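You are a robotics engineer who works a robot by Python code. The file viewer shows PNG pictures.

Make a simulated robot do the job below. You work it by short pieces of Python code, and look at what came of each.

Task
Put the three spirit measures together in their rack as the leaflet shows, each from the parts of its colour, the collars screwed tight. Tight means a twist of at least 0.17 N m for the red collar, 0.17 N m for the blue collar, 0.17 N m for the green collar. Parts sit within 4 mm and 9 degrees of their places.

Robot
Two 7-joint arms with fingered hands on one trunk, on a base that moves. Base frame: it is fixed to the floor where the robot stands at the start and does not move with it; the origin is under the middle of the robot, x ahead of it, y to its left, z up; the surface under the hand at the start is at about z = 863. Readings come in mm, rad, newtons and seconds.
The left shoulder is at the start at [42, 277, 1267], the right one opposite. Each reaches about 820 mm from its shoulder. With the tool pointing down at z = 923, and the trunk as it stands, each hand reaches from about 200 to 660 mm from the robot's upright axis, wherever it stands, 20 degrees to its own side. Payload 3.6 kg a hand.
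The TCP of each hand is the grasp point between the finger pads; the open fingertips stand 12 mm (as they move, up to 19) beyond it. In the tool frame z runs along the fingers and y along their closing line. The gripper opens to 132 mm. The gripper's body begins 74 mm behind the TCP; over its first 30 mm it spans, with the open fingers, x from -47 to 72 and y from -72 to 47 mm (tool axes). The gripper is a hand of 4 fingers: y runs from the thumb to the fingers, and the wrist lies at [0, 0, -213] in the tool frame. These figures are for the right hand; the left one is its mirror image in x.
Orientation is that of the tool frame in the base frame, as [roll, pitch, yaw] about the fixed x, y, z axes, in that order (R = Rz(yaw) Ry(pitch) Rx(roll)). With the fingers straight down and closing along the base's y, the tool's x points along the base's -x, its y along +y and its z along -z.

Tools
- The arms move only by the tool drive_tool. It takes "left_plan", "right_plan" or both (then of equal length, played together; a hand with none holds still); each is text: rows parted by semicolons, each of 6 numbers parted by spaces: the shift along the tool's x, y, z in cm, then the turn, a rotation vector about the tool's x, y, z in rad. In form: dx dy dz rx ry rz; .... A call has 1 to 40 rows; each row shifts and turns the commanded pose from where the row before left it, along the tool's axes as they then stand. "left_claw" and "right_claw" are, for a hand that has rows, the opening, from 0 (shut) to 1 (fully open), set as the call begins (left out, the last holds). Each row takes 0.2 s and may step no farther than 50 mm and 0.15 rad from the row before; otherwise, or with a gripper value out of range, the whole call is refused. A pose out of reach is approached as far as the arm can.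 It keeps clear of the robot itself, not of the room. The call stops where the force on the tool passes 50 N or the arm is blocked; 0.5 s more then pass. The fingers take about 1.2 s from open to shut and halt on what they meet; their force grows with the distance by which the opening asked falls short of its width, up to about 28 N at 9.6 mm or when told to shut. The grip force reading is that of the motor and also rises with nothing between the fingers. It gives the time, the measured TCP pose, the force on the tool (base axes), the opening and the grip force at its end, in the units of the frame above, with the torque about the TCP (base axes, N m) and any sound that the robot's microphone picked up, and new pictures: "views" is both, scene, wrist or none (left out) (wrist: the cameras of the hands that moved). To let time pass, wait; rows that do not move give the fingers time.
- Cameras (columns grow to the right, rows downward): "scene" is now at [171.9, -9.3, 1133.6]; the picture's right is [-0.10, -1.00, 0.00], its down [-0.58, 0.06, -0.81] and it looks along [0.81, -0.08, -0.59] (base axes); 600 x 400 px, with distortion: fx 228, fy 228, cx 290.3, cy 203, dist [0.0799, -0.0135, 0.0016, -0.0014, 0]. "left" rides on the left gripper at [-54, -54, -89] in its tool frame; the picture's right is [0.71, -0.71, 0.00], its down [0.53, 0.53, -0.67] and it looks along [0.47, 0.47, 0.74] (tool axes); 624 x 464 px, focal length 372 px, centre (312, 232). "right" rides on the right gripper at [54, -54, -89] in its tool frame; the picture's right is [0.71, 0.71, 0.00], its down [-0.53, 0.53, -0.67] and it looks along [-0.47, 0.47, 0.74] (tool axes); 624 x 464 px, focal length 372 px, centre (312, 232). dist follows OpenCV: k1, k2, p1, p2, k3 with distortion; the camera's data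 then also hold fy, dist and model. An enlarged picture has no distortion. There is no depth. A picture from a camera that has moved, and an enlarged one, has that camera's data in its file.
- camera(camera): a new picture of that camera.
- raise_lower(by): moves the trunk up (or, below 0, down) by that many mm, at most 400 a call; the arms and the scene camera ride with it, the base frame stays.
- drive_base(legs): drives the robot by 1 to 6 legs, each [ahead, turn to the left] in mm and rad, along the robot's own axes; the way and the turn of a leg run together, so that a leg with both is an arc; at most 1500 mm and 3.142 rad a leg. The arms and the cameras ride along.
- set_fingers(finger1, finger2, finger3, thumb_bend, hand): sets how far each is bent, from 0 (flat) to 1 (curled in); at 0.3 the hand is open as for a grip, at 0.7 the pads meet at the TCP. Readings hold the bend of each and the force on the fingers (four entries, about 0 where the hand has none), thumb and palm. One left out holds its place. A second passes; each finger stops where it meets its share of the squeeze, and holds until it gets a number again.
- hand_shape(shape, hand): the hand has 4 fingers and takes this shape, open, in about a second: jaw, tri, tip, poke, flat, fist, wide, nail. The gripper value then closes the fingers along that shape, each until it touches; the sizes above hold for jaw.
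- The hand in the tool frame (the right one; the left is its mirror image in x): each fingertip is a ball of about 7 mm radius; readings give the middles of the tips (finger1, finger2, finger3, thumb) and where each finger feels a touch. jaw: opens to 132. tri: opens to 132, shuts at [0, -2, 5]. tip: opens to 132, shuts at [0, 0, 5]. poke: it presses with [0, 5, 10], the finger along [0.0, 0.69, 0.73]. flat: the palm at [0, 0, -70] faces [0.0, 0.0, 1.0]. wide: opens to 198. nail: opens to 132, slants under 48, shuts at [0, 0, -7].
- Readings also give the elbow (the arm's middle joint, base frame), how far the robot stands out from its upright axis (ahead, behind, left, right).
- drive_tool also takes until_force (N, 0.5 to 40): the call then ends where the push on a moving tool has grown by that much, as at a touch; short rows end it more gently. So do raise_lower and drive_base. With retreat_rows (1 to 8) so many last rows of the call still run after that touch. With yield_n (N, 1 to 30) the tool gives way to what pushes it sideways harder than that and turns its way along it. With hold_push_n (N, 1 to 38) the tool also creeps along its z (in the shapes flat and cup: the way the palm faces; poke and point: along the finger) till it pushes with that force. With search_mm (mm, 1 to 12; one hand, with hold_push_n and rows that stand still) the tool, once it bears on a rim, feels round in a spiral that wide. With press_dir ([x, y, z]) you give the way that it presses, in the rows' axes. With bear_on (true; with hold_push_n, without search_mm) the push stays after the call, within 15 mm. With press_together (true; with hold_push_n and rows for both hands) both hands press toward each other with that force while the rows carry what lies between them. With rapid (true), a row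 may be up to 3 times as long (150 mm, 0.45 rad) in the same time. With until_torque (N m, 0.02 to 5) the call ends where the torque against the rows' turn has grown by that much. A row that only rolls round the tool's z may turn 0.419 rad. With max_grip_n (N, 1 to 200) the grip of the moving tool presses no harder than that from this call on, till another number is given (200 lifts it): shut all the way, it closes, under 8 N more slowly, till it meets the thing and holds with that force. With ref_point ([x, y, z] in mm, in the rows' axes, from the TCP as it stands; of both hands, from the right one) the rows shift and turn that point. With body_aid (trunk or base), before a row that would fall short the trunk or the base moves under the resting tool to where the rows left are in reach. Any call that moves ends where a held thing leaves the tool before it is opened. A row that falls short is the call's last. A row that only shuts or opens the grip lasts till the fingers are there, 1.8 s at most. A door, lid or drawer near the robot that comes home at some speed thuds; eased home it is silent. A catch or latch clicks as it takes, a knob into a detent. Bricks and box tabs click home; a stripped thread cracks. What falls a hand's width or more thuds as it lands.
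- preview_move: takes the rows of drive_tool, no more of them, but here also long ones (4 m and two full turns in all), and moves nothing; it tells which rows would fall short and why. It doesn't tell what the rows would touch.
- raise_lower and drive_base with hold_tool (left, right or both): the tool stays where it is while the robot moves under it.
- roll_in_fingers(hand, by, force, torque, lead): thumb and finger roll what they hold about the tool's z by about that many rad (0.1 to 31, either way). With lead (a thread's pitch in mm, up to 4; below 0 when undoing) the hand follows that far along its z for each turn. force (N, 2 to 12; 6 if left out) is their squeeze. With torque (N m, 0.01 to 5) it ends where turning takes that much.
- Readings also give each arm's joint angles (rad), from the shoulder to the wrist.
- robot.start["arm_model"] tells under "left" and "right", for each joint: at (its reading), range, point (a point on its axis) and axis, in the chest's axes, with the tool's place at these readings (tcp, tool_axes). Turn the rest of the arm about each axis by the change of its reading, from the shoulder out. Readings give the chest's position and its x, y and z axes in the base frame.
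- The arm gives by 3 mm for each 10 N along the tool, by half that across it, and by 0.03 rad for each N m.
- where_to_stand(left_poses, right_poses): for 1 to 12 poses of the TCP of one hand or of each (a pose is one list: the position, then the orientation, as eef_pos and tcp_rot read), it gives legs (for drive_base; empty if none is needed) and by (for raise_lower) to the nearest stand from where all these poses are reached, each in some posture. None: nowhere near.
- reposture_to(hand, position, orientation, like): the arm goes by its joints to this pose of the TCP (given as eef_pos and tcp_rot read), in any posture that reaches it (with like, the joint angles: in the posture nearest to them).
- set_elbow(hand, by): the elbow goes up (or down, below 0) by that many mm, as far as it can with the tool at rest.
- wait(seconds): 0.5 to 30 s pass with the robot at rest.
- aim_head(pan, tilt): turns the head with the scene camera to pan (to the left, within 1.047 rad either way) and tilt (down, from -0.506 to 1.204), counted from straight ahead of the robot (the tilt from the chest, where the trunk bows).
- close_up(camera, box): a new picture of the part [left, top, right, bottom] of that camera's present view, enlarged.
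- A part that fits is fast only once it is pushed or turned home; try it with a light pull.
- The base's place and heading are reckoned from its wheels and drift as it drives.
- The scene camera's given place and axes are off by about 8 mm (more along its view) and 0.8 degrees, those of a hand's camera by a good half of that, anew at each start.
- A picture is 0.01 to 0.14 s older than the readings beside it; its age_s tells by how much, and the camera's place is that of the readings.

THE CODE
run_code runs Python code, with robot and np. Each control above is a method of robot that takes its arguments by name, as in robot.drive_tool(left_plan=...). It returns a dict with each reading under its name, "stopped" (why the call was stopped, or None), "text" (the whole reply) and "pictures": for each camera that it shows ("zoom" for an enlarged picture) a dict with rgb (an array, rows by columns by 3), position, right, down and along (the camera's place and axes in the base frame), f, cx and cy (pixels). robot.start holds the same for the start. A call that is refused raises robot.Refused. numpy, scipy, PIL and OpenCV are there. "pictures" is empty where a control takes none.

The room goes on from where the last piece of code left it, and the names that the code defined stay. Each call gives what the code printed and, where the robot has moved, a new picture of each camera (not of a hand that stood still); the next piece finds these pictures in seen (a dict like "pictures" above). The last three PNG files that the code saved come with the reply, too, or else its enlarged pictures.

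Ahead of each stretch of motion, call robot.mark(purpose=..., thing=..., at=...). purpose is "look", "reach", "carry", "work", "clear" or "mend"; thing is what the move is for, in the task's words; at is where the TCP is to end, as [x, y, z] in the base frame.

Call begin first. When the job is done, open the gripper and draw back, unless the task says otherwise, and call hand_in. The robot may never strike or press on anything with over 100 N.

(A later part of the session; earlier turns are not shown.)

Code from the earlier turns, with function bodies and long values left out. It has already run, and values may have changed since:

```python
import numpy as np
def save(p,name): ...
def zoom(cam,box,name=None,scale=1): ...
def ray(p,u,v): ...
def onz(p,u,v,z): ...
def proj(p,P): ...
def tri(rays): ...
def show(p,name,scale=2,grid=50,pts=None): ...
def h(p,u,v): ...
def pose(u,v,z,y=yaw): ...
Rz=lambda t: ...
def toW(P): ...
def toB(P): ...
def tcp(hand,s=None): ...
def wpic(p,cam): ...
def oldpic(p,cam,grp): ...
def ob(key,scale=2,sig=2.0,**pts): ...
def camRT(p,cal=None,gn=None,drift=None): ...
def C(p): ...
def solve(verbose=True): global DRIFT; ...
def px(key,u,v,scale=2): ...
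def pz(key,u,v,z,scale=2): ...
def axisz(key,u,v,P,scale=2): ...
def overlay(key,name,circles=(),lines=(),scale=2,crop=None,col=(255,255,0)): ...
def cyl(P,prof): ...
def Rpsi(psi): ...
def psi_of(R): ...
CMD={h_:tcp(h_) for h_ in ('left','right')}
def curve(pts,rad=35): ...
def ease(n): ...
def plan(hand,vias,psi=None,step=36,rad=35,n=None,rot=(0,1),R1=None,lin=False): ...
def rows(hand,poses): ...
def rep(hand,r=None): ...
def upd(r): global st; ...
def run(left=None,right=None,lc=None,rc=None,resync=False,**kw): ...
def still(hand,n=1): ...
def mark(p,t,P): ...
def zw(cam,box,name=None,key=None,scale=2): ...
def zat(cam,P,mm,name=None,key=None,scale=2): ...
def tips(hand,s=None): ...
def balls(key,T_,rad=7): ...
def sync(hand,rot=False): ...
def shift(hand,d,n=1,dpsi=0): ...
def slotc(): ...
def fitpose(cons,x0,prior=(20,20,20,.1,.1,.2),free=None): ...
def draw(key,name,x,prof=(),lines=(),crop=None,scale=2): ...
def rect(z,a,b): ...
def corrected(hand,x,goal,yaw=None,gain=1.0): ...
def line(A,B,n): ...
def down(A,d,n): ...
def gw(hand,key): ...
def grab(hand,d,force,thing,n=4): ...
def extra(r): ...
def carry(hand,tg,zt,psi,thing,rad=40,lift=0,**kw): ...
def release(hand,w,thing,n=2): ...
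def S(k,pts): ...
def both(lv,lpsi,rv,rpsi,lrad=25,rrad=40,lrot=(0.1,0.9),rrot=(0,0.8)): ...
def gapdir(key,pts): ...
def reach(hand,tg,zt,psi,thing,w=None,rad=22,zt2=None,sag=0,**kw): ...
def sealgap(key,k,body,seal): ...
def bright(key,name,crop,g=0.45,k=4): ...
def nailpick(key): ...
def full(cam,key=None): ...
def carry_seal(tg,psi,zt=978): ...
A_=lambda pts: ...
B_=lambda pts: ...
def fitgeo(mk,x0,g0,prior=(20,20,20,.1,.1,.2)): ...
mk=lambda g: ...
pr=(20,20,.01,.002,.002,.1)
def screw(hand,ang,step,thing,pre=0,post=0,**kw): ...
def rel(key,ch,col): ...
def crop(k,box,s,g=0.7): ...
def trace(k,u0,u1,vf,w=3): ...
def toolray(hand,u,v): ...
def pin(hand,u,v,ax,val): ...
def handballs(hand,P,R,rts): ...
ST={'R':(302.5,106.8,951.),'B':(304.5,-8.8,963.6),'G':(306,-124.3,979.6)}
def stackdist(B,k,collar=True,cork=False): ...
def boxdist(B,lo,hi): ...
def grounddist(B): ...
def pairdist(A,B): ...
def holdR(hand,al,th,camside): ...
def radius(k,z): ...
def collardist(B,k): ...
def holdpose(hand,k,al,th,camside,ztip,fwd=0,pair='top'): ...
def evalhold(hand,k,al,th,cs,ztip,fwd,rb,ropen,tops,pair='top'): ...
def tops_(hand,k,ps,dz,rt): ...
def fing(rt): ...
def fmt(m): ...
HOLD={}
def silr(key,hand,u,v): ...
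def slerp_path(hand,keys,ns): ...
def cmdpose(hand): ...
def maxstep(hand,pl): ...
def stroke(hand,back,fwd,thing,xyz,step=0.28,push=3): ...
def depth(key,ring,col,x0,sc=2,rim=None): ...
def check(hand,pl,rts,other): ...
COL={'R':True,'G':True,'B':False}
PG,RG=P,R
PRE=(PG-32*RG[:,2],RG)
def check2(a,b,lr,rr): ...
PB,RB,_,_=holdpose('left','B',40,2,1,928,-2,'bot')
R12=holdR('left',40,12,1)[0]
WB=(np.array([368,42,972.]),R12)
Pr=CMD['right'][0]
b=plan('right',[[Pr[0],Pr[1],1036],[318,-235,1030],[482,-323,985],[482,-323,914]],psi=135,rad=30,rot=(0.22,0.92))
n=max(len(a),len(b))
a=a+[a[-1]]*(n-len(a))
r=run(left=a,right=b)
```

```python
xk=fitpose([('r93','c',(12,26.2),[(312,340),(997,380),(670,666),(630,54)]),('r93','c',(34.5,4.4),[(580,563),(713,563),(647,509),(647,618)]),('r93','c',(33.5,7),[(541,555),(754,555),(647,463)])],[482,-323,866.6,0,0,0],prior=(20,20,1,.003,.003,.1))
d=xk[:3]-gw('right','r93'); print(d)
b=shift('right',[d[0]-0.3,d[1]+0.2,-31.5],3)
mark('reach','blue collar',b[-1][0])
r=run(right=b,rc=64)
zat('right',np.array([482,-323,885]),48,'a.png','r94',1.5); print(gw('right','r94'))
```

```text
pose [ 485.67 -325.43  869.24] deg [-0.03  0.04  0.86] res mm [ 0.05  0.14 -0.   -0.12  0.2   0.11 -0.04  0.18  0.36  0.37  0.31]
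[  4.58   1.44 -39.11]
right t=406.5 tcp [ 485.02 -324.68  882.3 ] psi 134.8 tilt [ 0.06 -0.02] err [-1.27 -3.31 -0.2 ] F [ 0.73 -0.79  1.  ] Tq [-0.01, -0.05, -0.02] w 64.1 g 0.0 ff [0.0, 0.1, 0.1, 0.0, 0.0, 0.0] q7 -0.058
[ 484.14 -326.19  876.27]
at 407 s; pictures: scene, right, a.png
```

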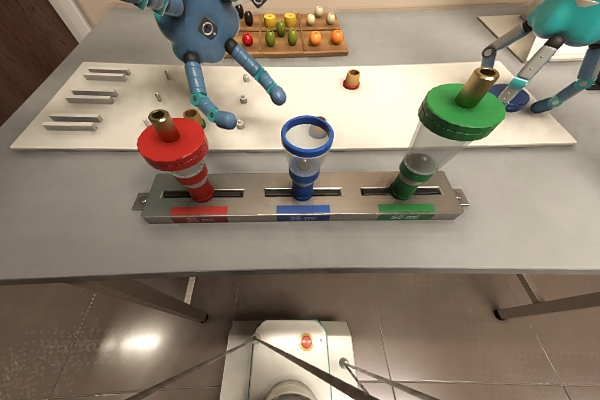

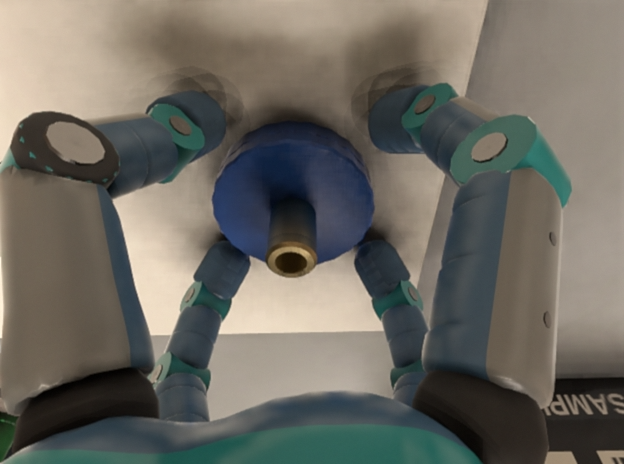

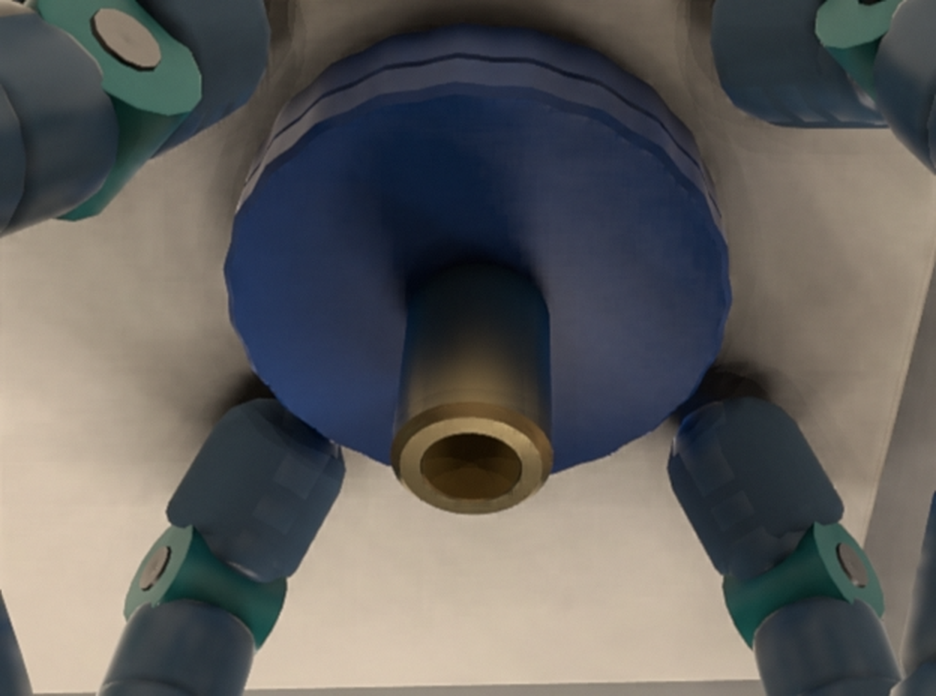

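```python
r=grab('right',[0,2.4,-0.8],6,'blue collar',n=4)
assert 44<r['right_width']<53
sync('right'); Pr=CMD['right'][0]
b=plan('right',[[Pr[0],Pr[1],990],[385,-150,1036],[304.8,-8.8,1030],[304.8,-8.8,986]],psi=225,rad=40,rot=(0.1,0.85))
check2([CMD['left']]*len(b),b,[45,45,105,105],[30]*4); print(len(b),maxstep('right',b))
print('collar to green',min(stackdist(np.array([[p[0][0],p[0][1],p[0][2]-9,28]]),'G')[0] for p in b))
pv=robot.preview_move(right_plan=rows('right',b))['text']; assert 'every row is in reach' in pv,pv
mark('carry','blue collar',b[-1][0])
r=run(right=b)
zat('right',np.array([304.8,-8.8,968]),44,'a.png','r95',2)
zat('scene',np.array([304.8,-8.8,962]),50,'b.png','s95',2)
zat('left',np.array([304.8,-8.8,962]),50,'c.png','l95',2)
print(gw('right','r95'))
```

```text
right t=407.8 tcp [ 485.81 -321.7   883.2 ] psi 134.8 tilt [ 0.06 -0.02] err [-0.47 -2.74  1.5 ] F [-0.2  -0.61  0.1 ] Tq [-0.04, 0.01, 0.03] w 49.2 g 6.1 ff [5.3, 5.2, 5.3, 0.0, 4.0, 0.0] q7 -0.051
[[30.9, -0.1, 4.9], [-0.3, 29.7, 4.8], [-31.6, 0.5, 5.1], [-0.2, -31.7, 5.1]]
hands 24(f2_2) Lground 54(f1_1) Rground 16(f0_2) LR 24(f1_1) LB 61(f1_2) LG 136(f0_2) RR 64(f3_1) RB 12(f2_2) RG 20(f2_2)
17 (np.float64(33.02765079027971), 0.1396263401595466)
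collar to green 19.429716178351754
right t=411.6 tcp [305.05  -6.17 983.6 ] psi -135.5 tilt [-0.18  0.19] err [ 0.25  2.63 -2.4 ] F [-0.14  0.37 -0.4 ] Tq [0.02, 0.01, 0.01] w 49.2 g 6.3 ff [5.4, 5.1, 5.1, 0.0, 4.2, 0.2] q7 -0.531
[305.39  -5.54 978.9 ]
at 412 s; pictures: scene, right, a.png, b.png, c.png
```

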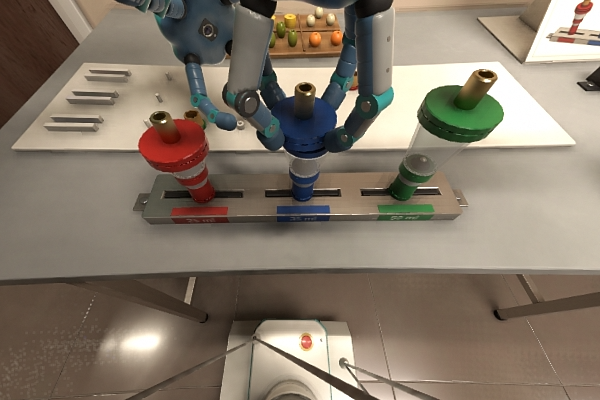

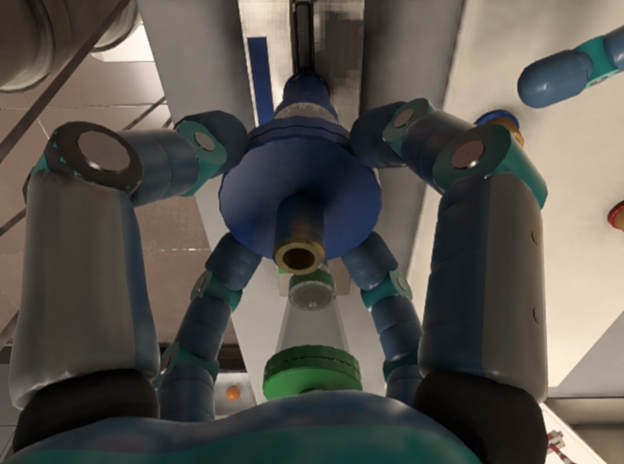

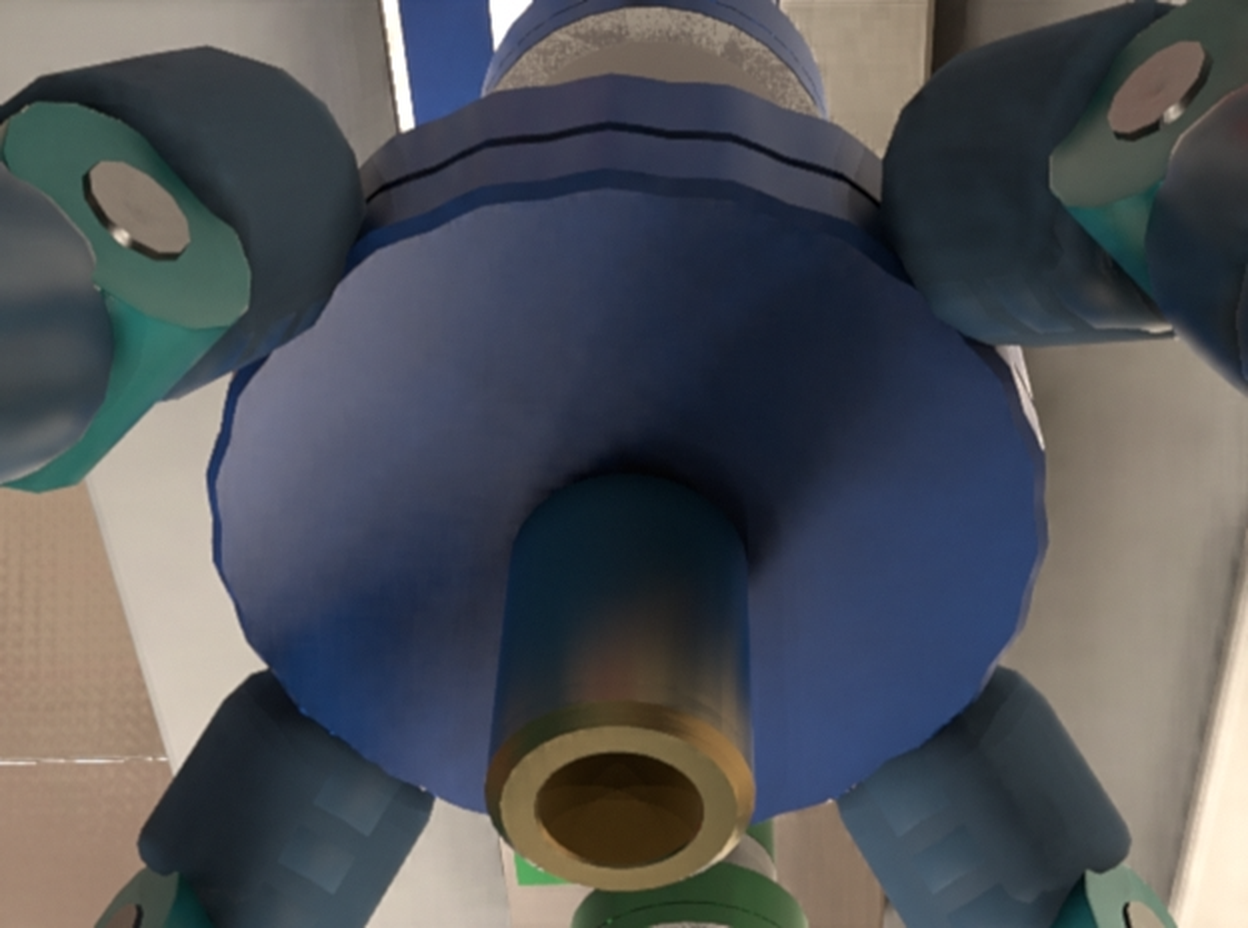

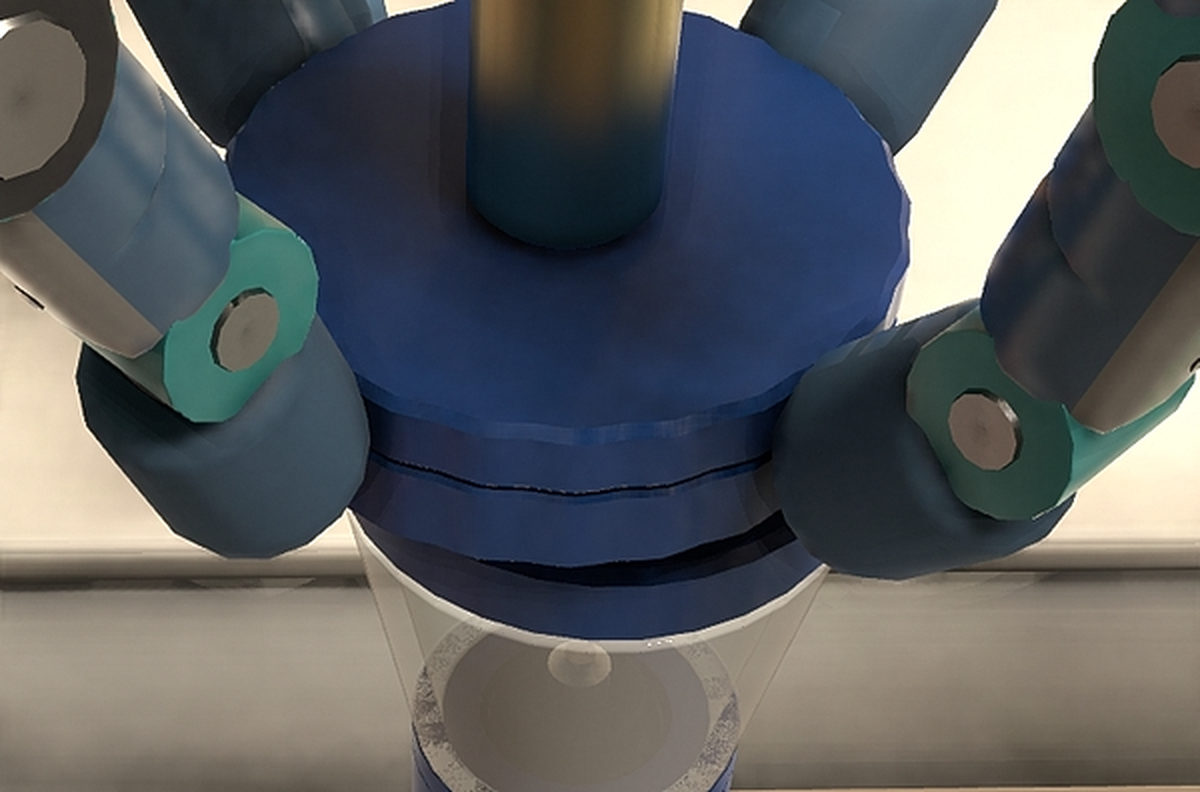

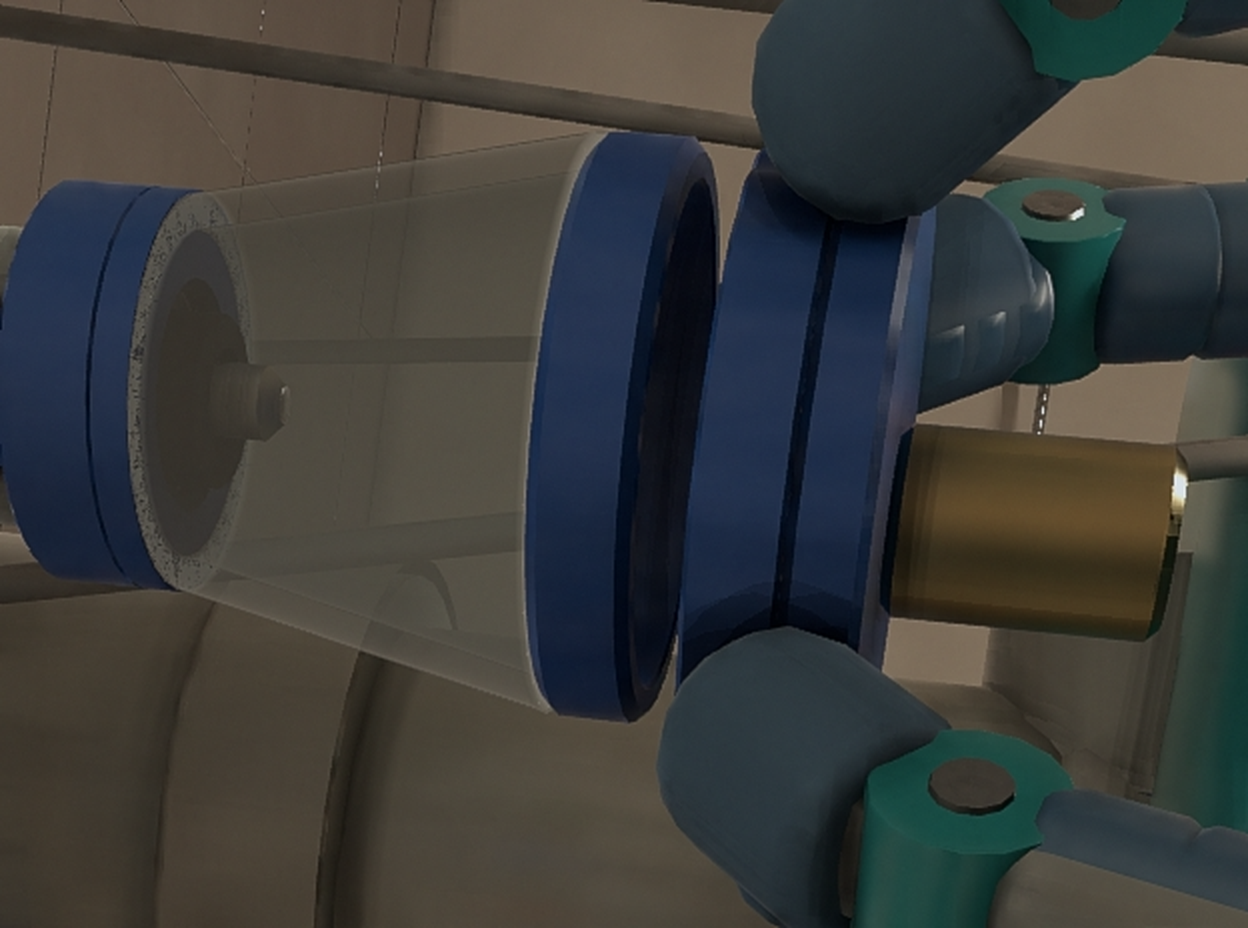

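```python
k1=fitpose([('r95','c',(12,26.2),[(206,480),(1047,530),(610,169),(400,216),(810,210)]),('r95','c',(0,26.2),[(612,74),(490,92),(730,86)]),('r95','c',(34.5,6.2),[(622,726),(501,803),(738,805)])],[305,-6,968,0,0,0],prior=(20,20,1,.05,.05,.1))
t1=fitpose([('r95','c',(-42,15.9),[(655,7),(540,40),(770,47),(497,88),(817,108)])],[304.5,-8.8,964,0,0,0],prior=pr)
k2=fitpose([('s95','c',(12,26.2),[(228,155),(910,210),(580,443),(420,420),(730,425),(380,28),(760,42)]),('s95','c',(0,26.2),[(480,561),(570,567),(660,558),(740,530)])],[305,-6,968,0,0,0],prior=pr)
t2=fitpose([('s95','c',(-7.3,22.4),[(352,512),(400,575),(500,628),(600,639),(720,622),(810,573)]),('s95','c',(-1,22.4),[(600,587),(700,576),(780,545)])],[304.5,-8.8,964,0,0,0],prior=pr)
k3=fitpose([('l95','c',(0,26.2),[(755,155),(720,290),(688,500),(678,660)]),('l95','c',(13,7.2),[(915,424),(890,614),(895,470)]),('l95','c',(33.5,7.2),[(1175,446),(1148,640),(1163,560)])],[305,-6,968,0,0,0],prior=(2,20,20,.02,.02,.1))
t3=fitpose([('l95','c',(-1,22.4),[(695,137),(628,722),(630,380),(613,600)]),('l95','c',(-7.3,22.4),[(610,133),(555,714),(535,380),(527,600)])],[304.5,-8.8,964,0,0,0],prior=(2,20,20,.02,.02,.1))
print(t1[:3]-k1[:3],t2[:3]-k2[:3],t3[:3]-k3[:3])
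```

```text
pose [305.52  -4.68 971.16] deg [0.07 0.11 0.6 ] res mm [ 0.09  0.18  0.06  0.17 -0.22 -0.06  0.04 -0.03 -0.02  0.25  0.35]
pose [306.2  -10.89 964.  ] deg [ 0.   -0.   -0.29] res mm [-0.08  0.07  0.04 -0.02  0.  ]
pose [304.83  -4.59 968.  ] deg [ 0.01 -0.13 -0.61] res mm [ 0.54  0.45 -0.07  0.07  0.35  0.31  0.37  0.25  0.07  0.07 -0.15]
pose [303.99  -8.66 964.  ] deg [-0.01 -0.01  0.73] res mm [-0.22  0.11  0.21 -0.21 -0.18 -0.01  0.19  0.04 -0.02]
pose [304.01  -6.51 971.2 ] deg [0.19 0.87 1.1 ] res mm [ 0.14 -0.13  0.05 -0.06  0.4   0.32  0.33 -0.2  -0.16  0.15]
pose [304.88 -10.96 965.67] deg [ 0.41 -0.65 -0.41] res mm [ 0.17 -0.02 -0.3  -0.09 -0.23 -0.06  0.24  0.13]
[ 0.68 -6.2  -7.16] [-0.84 -4.07 -4.  ] [ 0.86 -4.45 -5.53]
at 412 s; pictures: none, as the robot has not moved
```

```python
A=shift('right',[0.6,-4.3,-1])[0]
pl_=line(CMD['right'],A,2)+down(A,11,4)
mark('carry','blue collar',pl_[-1][0])
r=run(right=pl_,until_force=3)
zat('scene',np.array([304.8,-8.8,955]),55,'b.png','s96',1.5)
zat('left',np.array([304.8,-8.8,955]),55,'c.png','l96',1.5)
```

```text
right t=413.3 tcp [305.14  -9.77 977.3 ] psi -135.5 tilt [-0.18  0.19] err [-0.26  3.33  3.3 ] F [-1.24  0.17  2.7 ] Tq [0.01, 0.02, 0.01] w 49.2 g 5.8 ff [5.7, 5.6, 5.6, 0.1, 4.8, 0.0] q7 -0.538
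STOPPED: stopped in row 6 (right hand): the force on the tool changed by as much as was asked; the commanded pose now lies on the row's line, as far along as the tool got
at 413 s; pictures: scene, right, b.png, c.png
```

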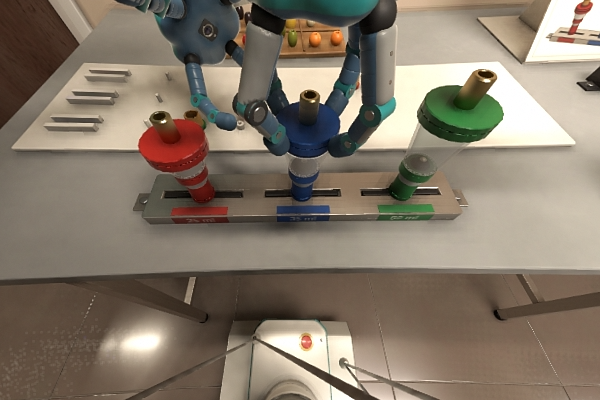

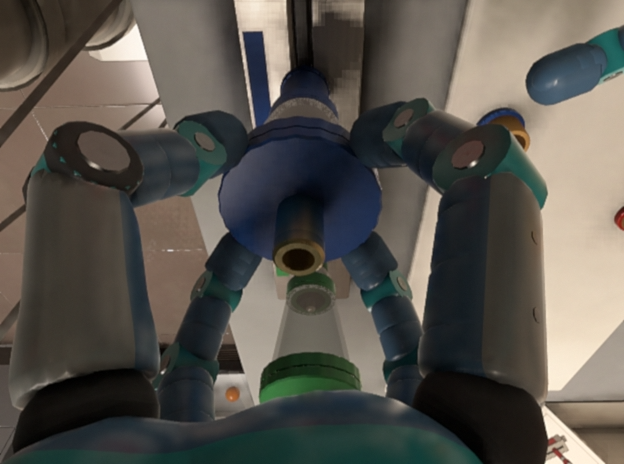

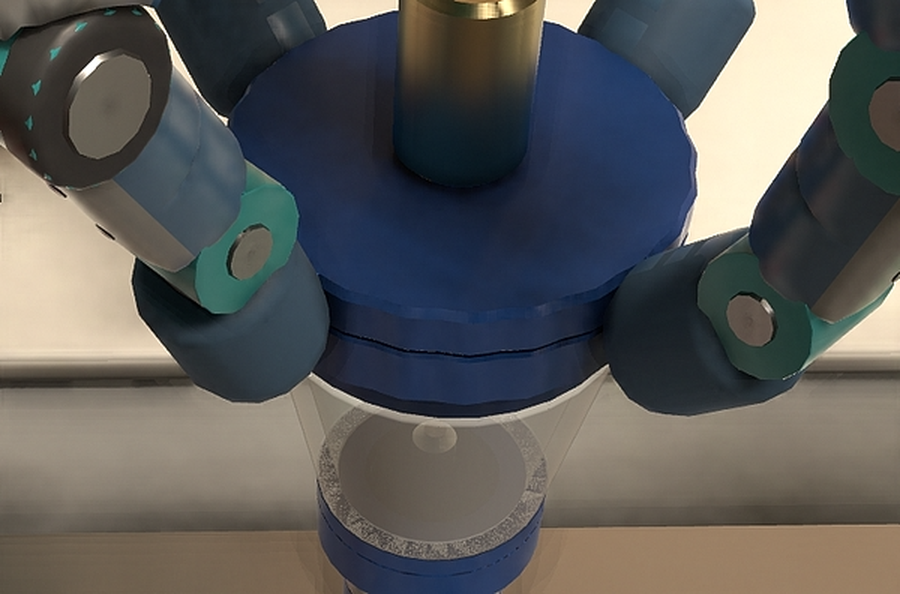

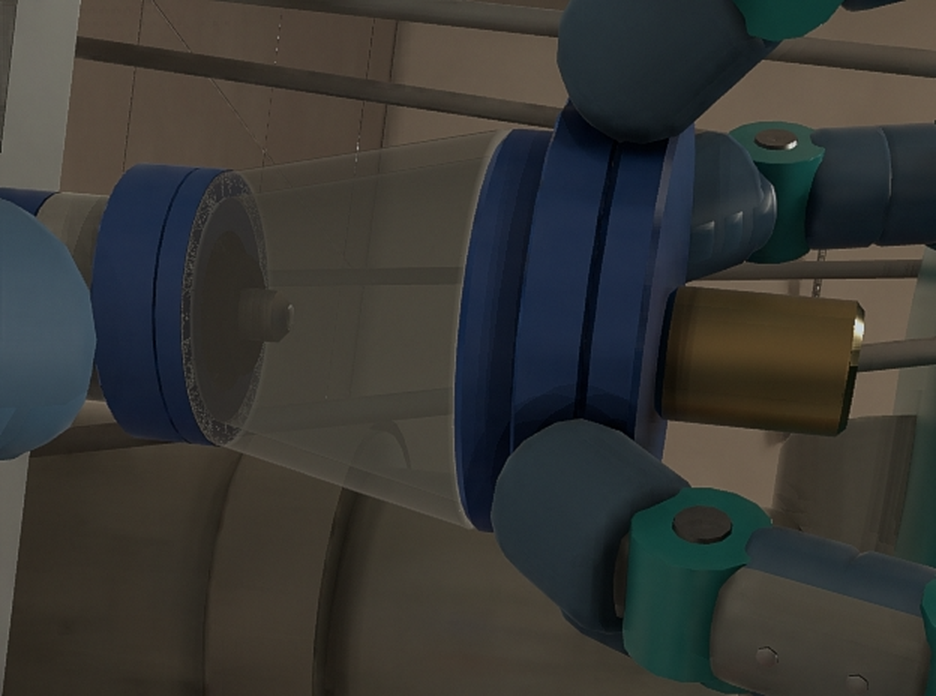

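```python
COL['B']=True
P,R=tcp('right')
pl_=[(P,Rz(-0.3*i)@R) for i in range(21)]; check2([tcp('left')]*21,pl_,[45,45,105,105],[38]*4)
r=screw('right',3.35,0.24,'blue collar',pre=2,hold_push_n=4.5,until_torque=0.18,max_grip_n=5)
zat('left',np.array([304.8,-8.8,955]),55,'a.png','l97',1)
r=stroke('right',5.6,5.6,'blue collar',[305.0,-9.5,975.3])
zat('left',np.array([304.8,-8.8,955]),55,'b.png','l98',1)
```

```text
hands 19(f2_2) Lground 55(f1_1) Rground 90(f1_2) LR 28(f1_1) LB 60(f1_2) LG 138(f0_2) RR 41(f1_1) RB 4(f1_2) RG 28(f3_1)
right t=417.0 tcp [305.87 -10.03 975.8 ] psi 33.0 tilt [-0.11  0.17] err [0. 0. 0.] F [-0.16  0.15  3.5 ] Tq [-0.01, 0.01, 0.07] w 49.4 g 4.8 ff [4.7, 5.1, 4.9, 0.1, 4.5, 0.0] q7 2.67
dq7 3.208 dP [ 0.74 -0.26 -1.5 ] []
right t=421.3 tcp [306.29 -11.69 974.7 ] psi -6.1 tilt [-0.06 -0.02] err [0. 0. 0.] F [0.37 1.   0.3 ] Tq [0.0, -0.05, 0.02] w 59.0 g 0.1 ff [0.0, 0.0, 0.1, 0.0, 0.0, 0.0] q7 -2.754
dq7 -5.424 dP [ 0.42 -1.66 -1.1 ] []
right t=422.4 tcp [305.52  -9.09 975.6 ] psi -6.4 tilt [-0.01 -0.09] err [0.29 2.01 1.2 ] F [ 1.16 -0.52  0.3 ] Tq [-0.04, 0.02, -0.04] w 47.3 g 4.9 ff [4.6, 4.1, 3.7, 0.0, 4.9, 0.0] q7 -2.745
right t=426.9 tcp [305.45 -10.61 973.4 ] psi 32.7 tilt [ 0.19 -0.19] err [0. 0. 0.] F [-0.22  0.02  1.8 ] Tq [-0.03, 0.0, 0.03] w 47.7 g 5.0 ff [5.4, 4.6, 3.5, 0.0, 5.3, 0.0] q7 2.756
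dq7 5.501 dP [-0.07 -1.52 -2.2 ] []
at 427 s; pictures: scene, right, a.png, b.png
```

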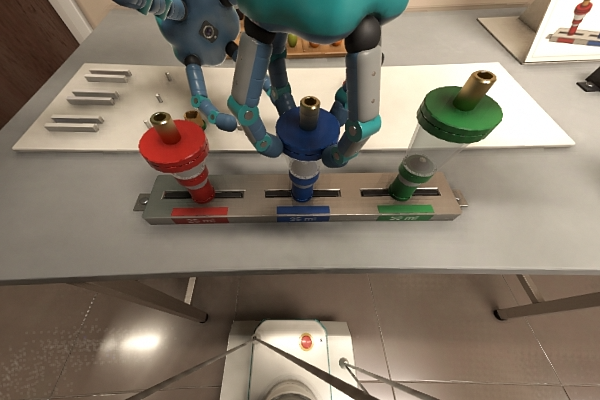

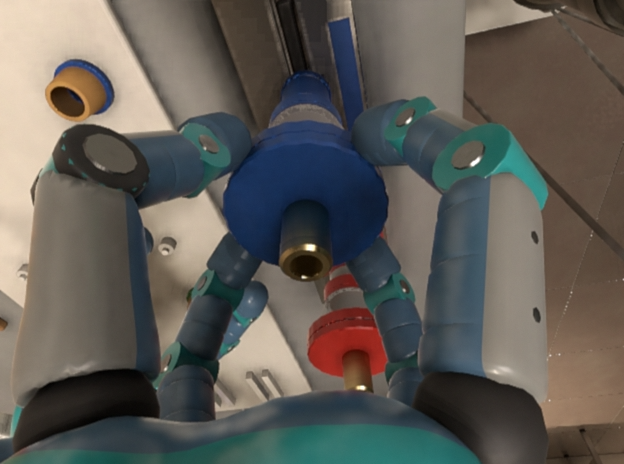

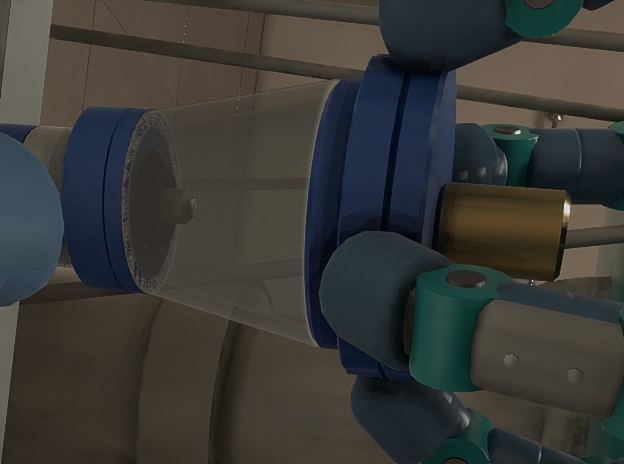

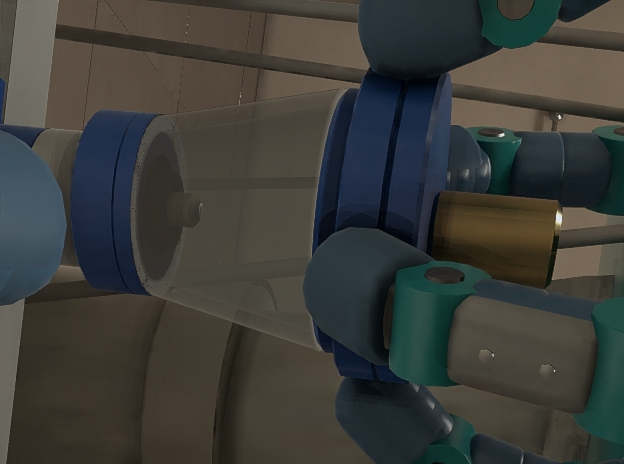

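```python
r=stroke('right',5.6,5.6,'blue collar',[305.0,-9.3,973.3])
zat('left',np.array([304.8,-8.8,955]),55,'a.png','l99',1)
psi=psi_of(tcp('right')[1]); r=stroke('right',5.0+np.radians(51-psi),5.0,'blue collar',[305.0,-9.3,971.2],step=0.25)
zat('left',np.array([304.8,-8.8,955]),55,'b.png','l100',1)
```

```text
right t=431.2 tcp [306.55  -8.7  973.2 ] psi -6.0 tilt [-0.11  0.05] err [0. 0. 0.] F [-0.53  0.55 -0.1 ] Tq [-0.02, -0.01, 0.0] w 60.4 g 0.1 ff [0.1, 0.1, 0.1, 0.0, 0.0, 0.0] q7 -2.752
dq7 -5.508 dP [ 1.09  1.91 -0.2 ] []
right t=432.2 tcp [306.46 -10.45 973.2 ] psi -6.2 tilt [-0.05  0.1 ] err [-0.74 -2.48 -1.25] F [ 0.13 -0.06  0.2 ] Tq [-0.03, -0.02, -0.01] w 48.3 g 4.7 ff [2.5, 2.0, 2.2, 0.0, 2.4, 0.0] q7 -2.752
right t=436.6 tcp [306.21  -8.94 970.8 ] psi 32.9 tilt [-0.27 -0.22] err [0. 0. 0.] F [-0.54 -0.84  2.1 ] Tq [-0.02, 0.0, 0.03] w 48.4 g 4.5 ff [4.8, 4.3, 3.7, 0.0, 4.6, 0.1] q7 2.756
dq7 5.508 dP [-0.25  1.51 -2.4 ] []
right t=440.9 tcp [306.41  -9.18 971.1 ] psi -22.6 tilt [-0.25  0.  ] err [0. 0. 0.] F [ 0.52 -0.23 -0.5 ] Tq [-0.02, 0.0, 0.01] w 60.0 g 0.0 ff [0.0, 0.1, 0.0, 0.0, 0.1, 0.0] q7 -2.468
dq7 -5.224 dP [ 0.2  -0.25  0.3 ] []
right t=441.9 tcp [305.3  -10.78 971.4 ] psi -22.8 tilt [-0.12  0.15] err [-0.5  -0.69 -0.75] F [0.47 0.18 0.  ] Tq [0.03, 0.02, 0.01] w 47.9 g 5.1 ff [4.2, 4.1, 3.8, 0.0, 4.4, 0.0] q7 -2.459
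right t=446.7 tcp [305.26 -11.22 968.6 ] psi 51.2 tilt [-0.15  0.05] err [0. 0. 0.] F [-0.03  0.63  3.  ] Tq [0.03, -0.01, 0.1] w 48.3 g 4.8 ff [4.4, 4.9, 3.9, 0.0, 5.1, 0.0] q7 2.447
dq7 4.906 dP [-0.05 -0.44 -2.8 ] []
at 447 s; pictures: scene, right, a.png, b.png
```

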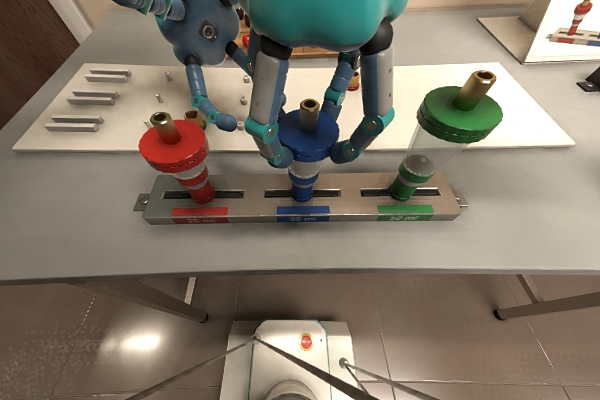

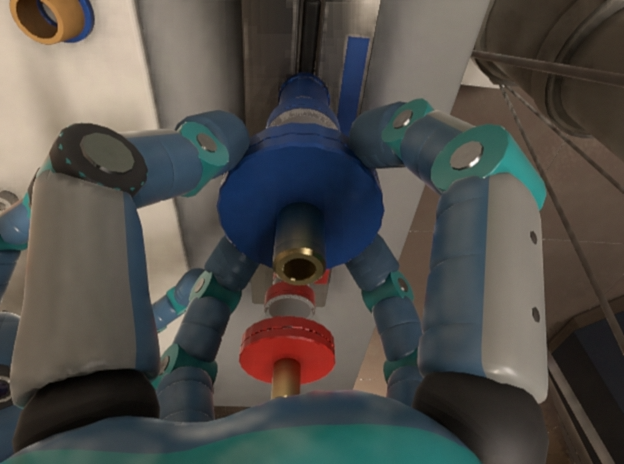

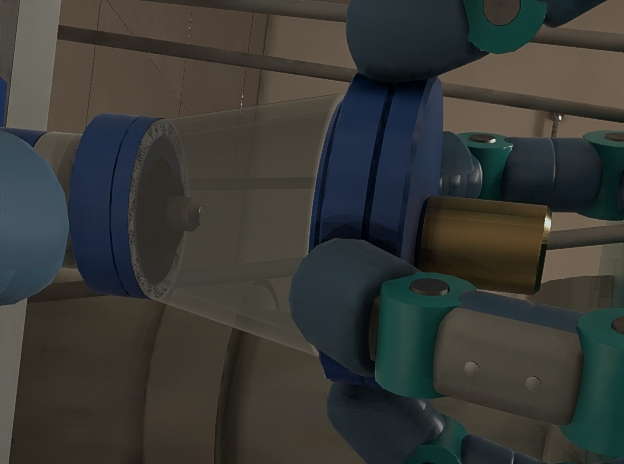

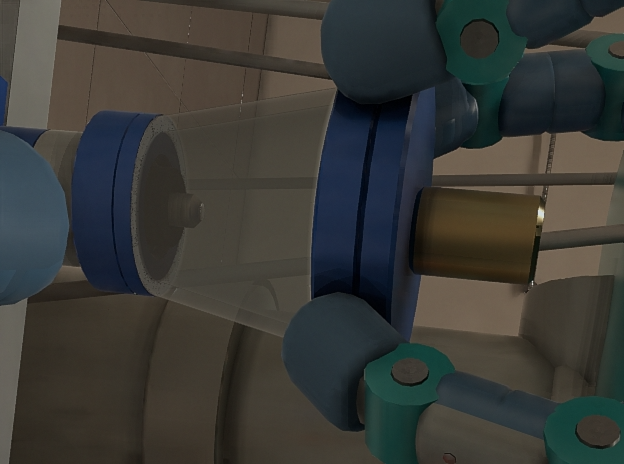

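```python
ST['B']=(304.6,-9.3,964.)
PB,RB,_,_=holdpose('left','B',40,2,1,928.5,-2,'bot'); HOLD['B']=(PB,RB)
off=tcp('left')[0]-CMD['left'][0]; print(off, cmdpose('left')-CMD['left'][0])
CMD['left']=(cmdpose('left'),CMD['left'][1])
a=slerp_path('left',[(PB-34*RB[:,2],RB),(PB,RB)],[5,6])
check('left',a,[44,44,105,105],[30]*4)
pv=robot.preview_move(left_plan=rows('left',a))['text']; assert 'every row is in reach' in pv,pv
mark('reach','blue chamber',PB)
r=run(left=a,until_force=5)
p=full('left','l101'); show(p,'a.png',2)
zat('scene',np.array([308,-5,945]),75,'b.png','s101',1.5)
print(gw('left','l101'))
```

```text
[ 2.76 -0.29 -1.3 ] [ 3.32  0.27 -0.76]
ground 24(f1_0) hand 9(f3_1) R 17(palm) B 8(f0_2) G 71(f0_2)
left t=450.5 tcp [308.98  -2.97 949.4 ] psi -48.4 tilt [-44.3  -36.26] err [-0.41  2.32 -0.87] F [-0.33  0.3   0.9 ] Tq [0.01, 0.02, 0.02] w 101.4 g 0.1 ff [0.0, 0.0, 0.0, 0.0, 0.0, 0.0] q7 -1.257
[302.01  -8.38 951.86]
at 450 s; pictures: scene, left, a.png, b.png
```

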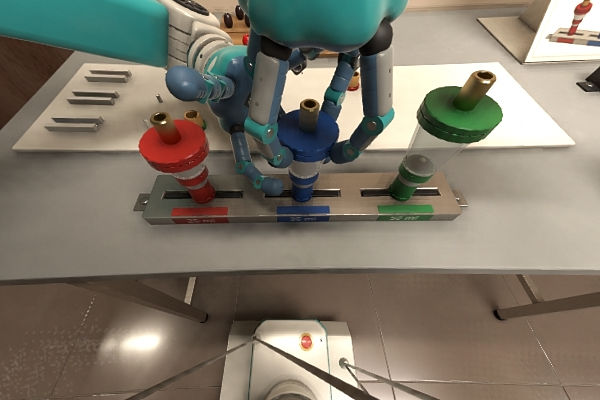

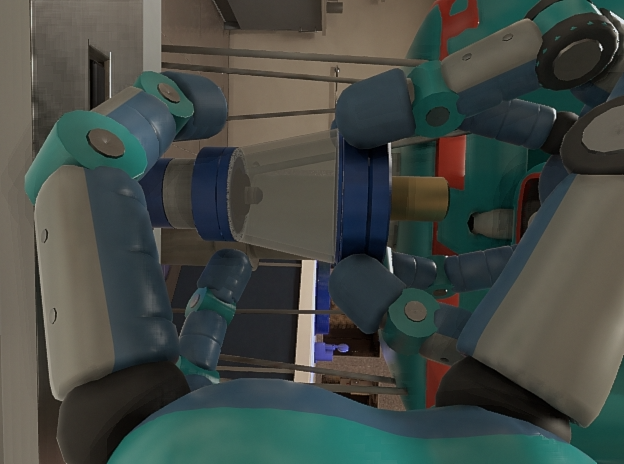

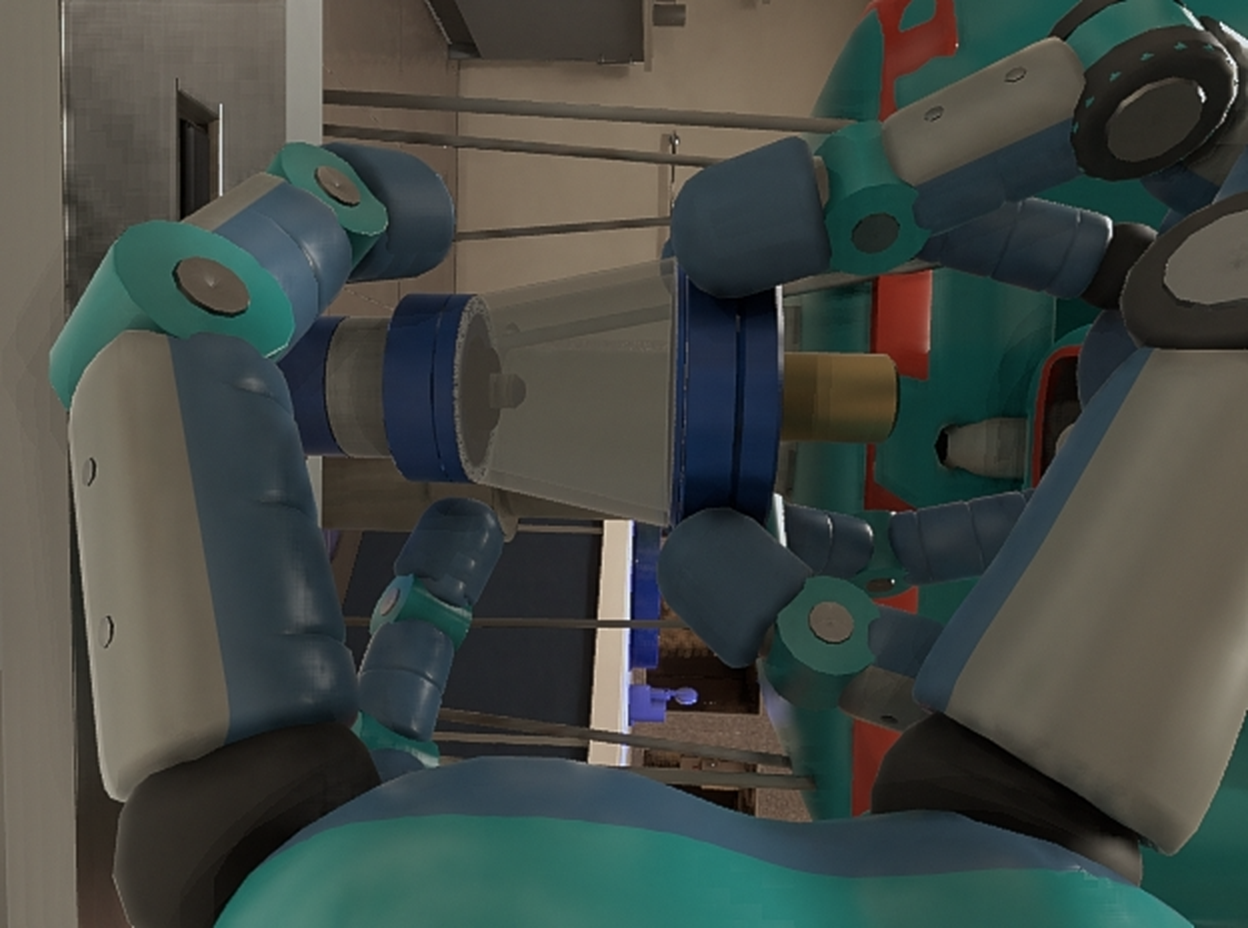

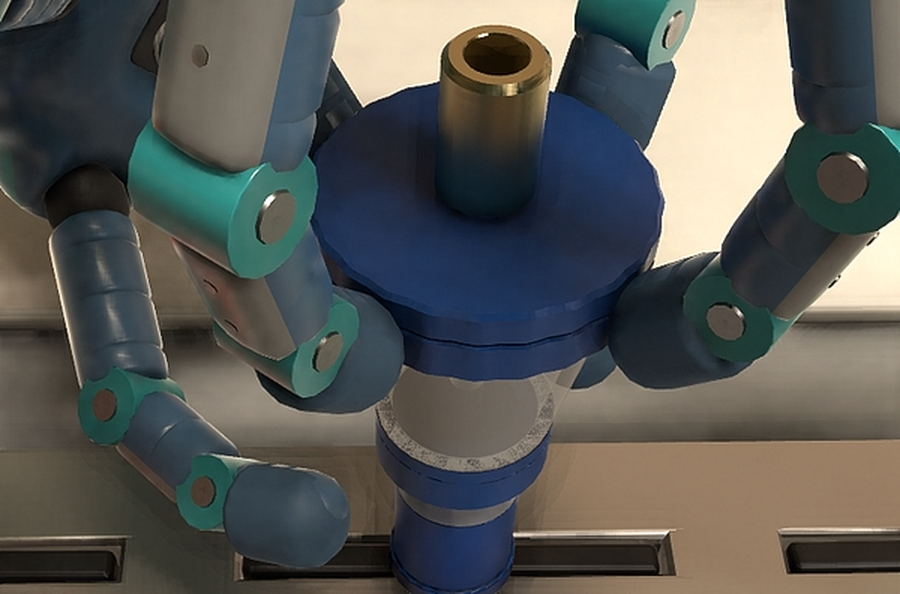

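```python
x=fitpose([('l101','c',(922-964,15.9),[(470,294),(472,483),(453,390)]),('l101','c',(911.2-964,15.9),[(408,295),(410,479),(384,390)]),('l101','c',(27,7.1),[(890,354),(888,441)])],[304.6,-9.3,964,0,0,0],prior=(10,10,5,.01,.01,.1))
d=x[:3]-gw('left','l101'); h=np.array([-.766,-.643,0]); s=np.array([.643,-.766,0]); print(d@h,d@s,d[2])
x=fitpose([('l91','c',(922-981,15.9),S(1,[(200,245),(176,200)])),('l91','c',(27,7.1),S(1,[(450,186),(448,228)])),('l91','c',(-7,26.2),S(1,[(344,170),(339,240)]))],[307,-124.2,981,0,0,0],prior=(4,4,5,.01,.01,.1))
d=x[:3]-gw('left','l91'); print(d@h,d@s,d[2])
print(pz('s101',305,515,tips('left')[1][2],1.5),tips('left')[:2], pz('s101',464,415,922,1.5))
```

```text
pose [301.13 -11.9  968.81] deg [ 0.32  0.33 -0.96] res mm [ 0.37  0.28  0.09 -0.25 -0.2  -0.29 -0.16 -0.17]
2.9411467747031397 2.133478919783047 16.94364171813254
pose [ 313.18 -120.49  984.92] deg [ 9.26 -1.76 -1.27] res mm [ 0.73 -1.02 -0.79 -0.12 -0.42 -0.66]
-8.805544719544601 1.2355804777180208 17.405382773577003
[282.84  19.55 917.52] [[326.73 -29.25 917.34]
 [285.1   18.45 917.52]] [301.81  -8.3  922.  ]
at 450 s; pictures: none, as the robot has not moved
```

```python
a=shift('left',1.8*s+[0,0,0.8],1)
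r=run(left=a,right=[tcp('right')],max_grip_n=200) if False else run(left=a)
mark('work','blue chamber',tcp('left')[0])
r=robot.set_fingers(finger1=0.7,finger2=0.7,hand='left'); upd(r); print(r['time_s'],r['left_fingertips'][:2],r['left_finger forces'])
def firm(n=5):
    r=robot.drive_tool(right_plan='; '.join(['0 0 0 0 0 0']*n),max_grip_n=12); upd(r)
    print(r['time_s'],r['left_fingertips'][:2],r['left_finger forces'],r.get('left_touch')); rep('left'); rep('right'); return r
r=firm()
```

```text
left t=451.2 tcp [310.8   -4.95 950.  ] psi -48.4 tilt [-44.3  -36.26] err [ 0.26  1.71 -1.07] F [0.85 0.   0.  ] Tq [0.04, 0.0, -0.03] w 101.4 g 0.1 ff [0.1, 0.1, 0.1, 0.0, 0.1, 0.0] q7 -1.257
453.2 [[-27.7, 0.4, 11.1], [-0.3, 31.3, 11.8]] [5.3, 4.8, 0.0, 0.1, 0.0, 0.1]
454.7 [[-27.7, 0.4, 11.1], [-0.4, 30.5, 12.1]] [5.4, 4.9, 0.0, 0.0, 0.0, 0.0] [[-23.7, 2.0, 10.4], [-2.3, 27.3, 8.7], None, None]
left t=454.7 tcp [310.83  -5.05 949.8 ] psi -48.2 tilt [-44.24 -36.33] err [ 0.29  1.62 -1.27] F [ 2.22  0.63 -0.2 ] Tq [0.03, -0.1, 0.0] w 97.6 g 5.5 ff [5.4, 4.9, 0.0, 0.0, 0.0, 0.0] q7 -1.255
right t=454.7 tcp [304.98 -11.33 968.7 ] psi 51.4 tilt [0.   0.15] err [-0.28 -0.11  0.1 ] F [-2.65 -0.9   3.2 ] Tq [-0.01, 0.0, 0.0] w 47.9 g 12.3 ff [10.3, 10.6, 9.7, 0.0, 11.2, 0.0] q7 2.447
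at 455 s; pictures: scene, left
```

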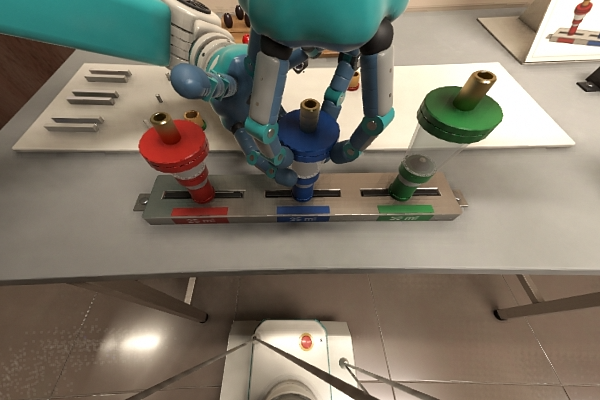

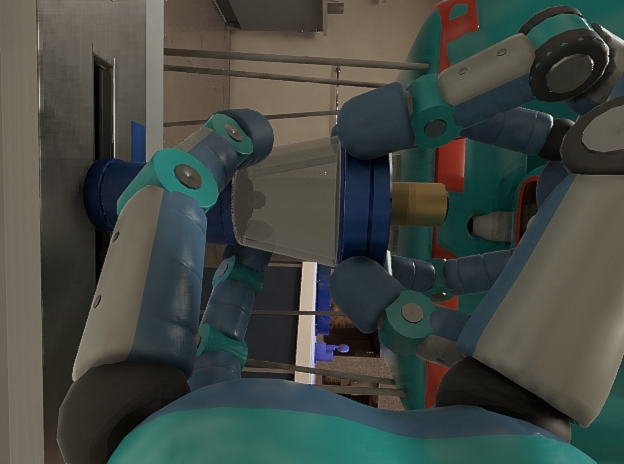

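```python
r=robot.set_fingers(finger1=0.75,finger2=0.75,hand='left'); upd(r); print(r['time_s'],r['left_fingertips'][:2],r['left_finger forces'],r['right_wrist_torque'])
r=screw('right',0.46,0.023,'blue collar',until_torque=0.28)
rep('left'); print(r['left_finger forces'],r['left_fingertips'][:2],r.get('left_touch'))
print([l for l in r['text'].split('\n') if 'heard' in l])
```

```text
456.0 [[-27.1, -0.7, 10.2], [-0.5, 31.0, 11.2]] [7.1, 6.3, 0.0, 0.0, 0.0, 0.1] [-0.02, 0.01, 0.01]
right t=462.1 tcp [305.39  -8.18 968.4 ] psi 25.4 tilt [ 0.09 -0.06] err [0. 0. 0.] F [0.41 0.05 4.2 ] Tq [-0.05, 0.04, 0.3] w 47.9 g 11.7 ff [10.8, 11.5, 10.3, 0.1, 12.3, 0.0] q7 2.882
dq7 0.435 dP [ 0.29  2.89 -0.4 ] []
left t=462.1 tcp [309.75  -6.42 950.6 ] psi -48.6 tilt [-44.52 -35.99] err [-0.79  0.25 -0.47] F [-0.84 -0.32  0.9 ] Tq [0.02, 0.0, -0.19] w 97.5 g 7.5 ff [7.9, 6.5, 0.0, 0.0, 0.0, 0.0] q7 -1.253
[7.9, 6.5, 0.0, 0.0, 0.0, 0.0] [[-27.1, -0.7, 10.2], [-0.2, 29.3, 10.4]] [[-24.1, 1.5, 9.3], [-1.4, 26.2, 10.1], None, None]
[]
at 462 s; pictures: scene, right
```

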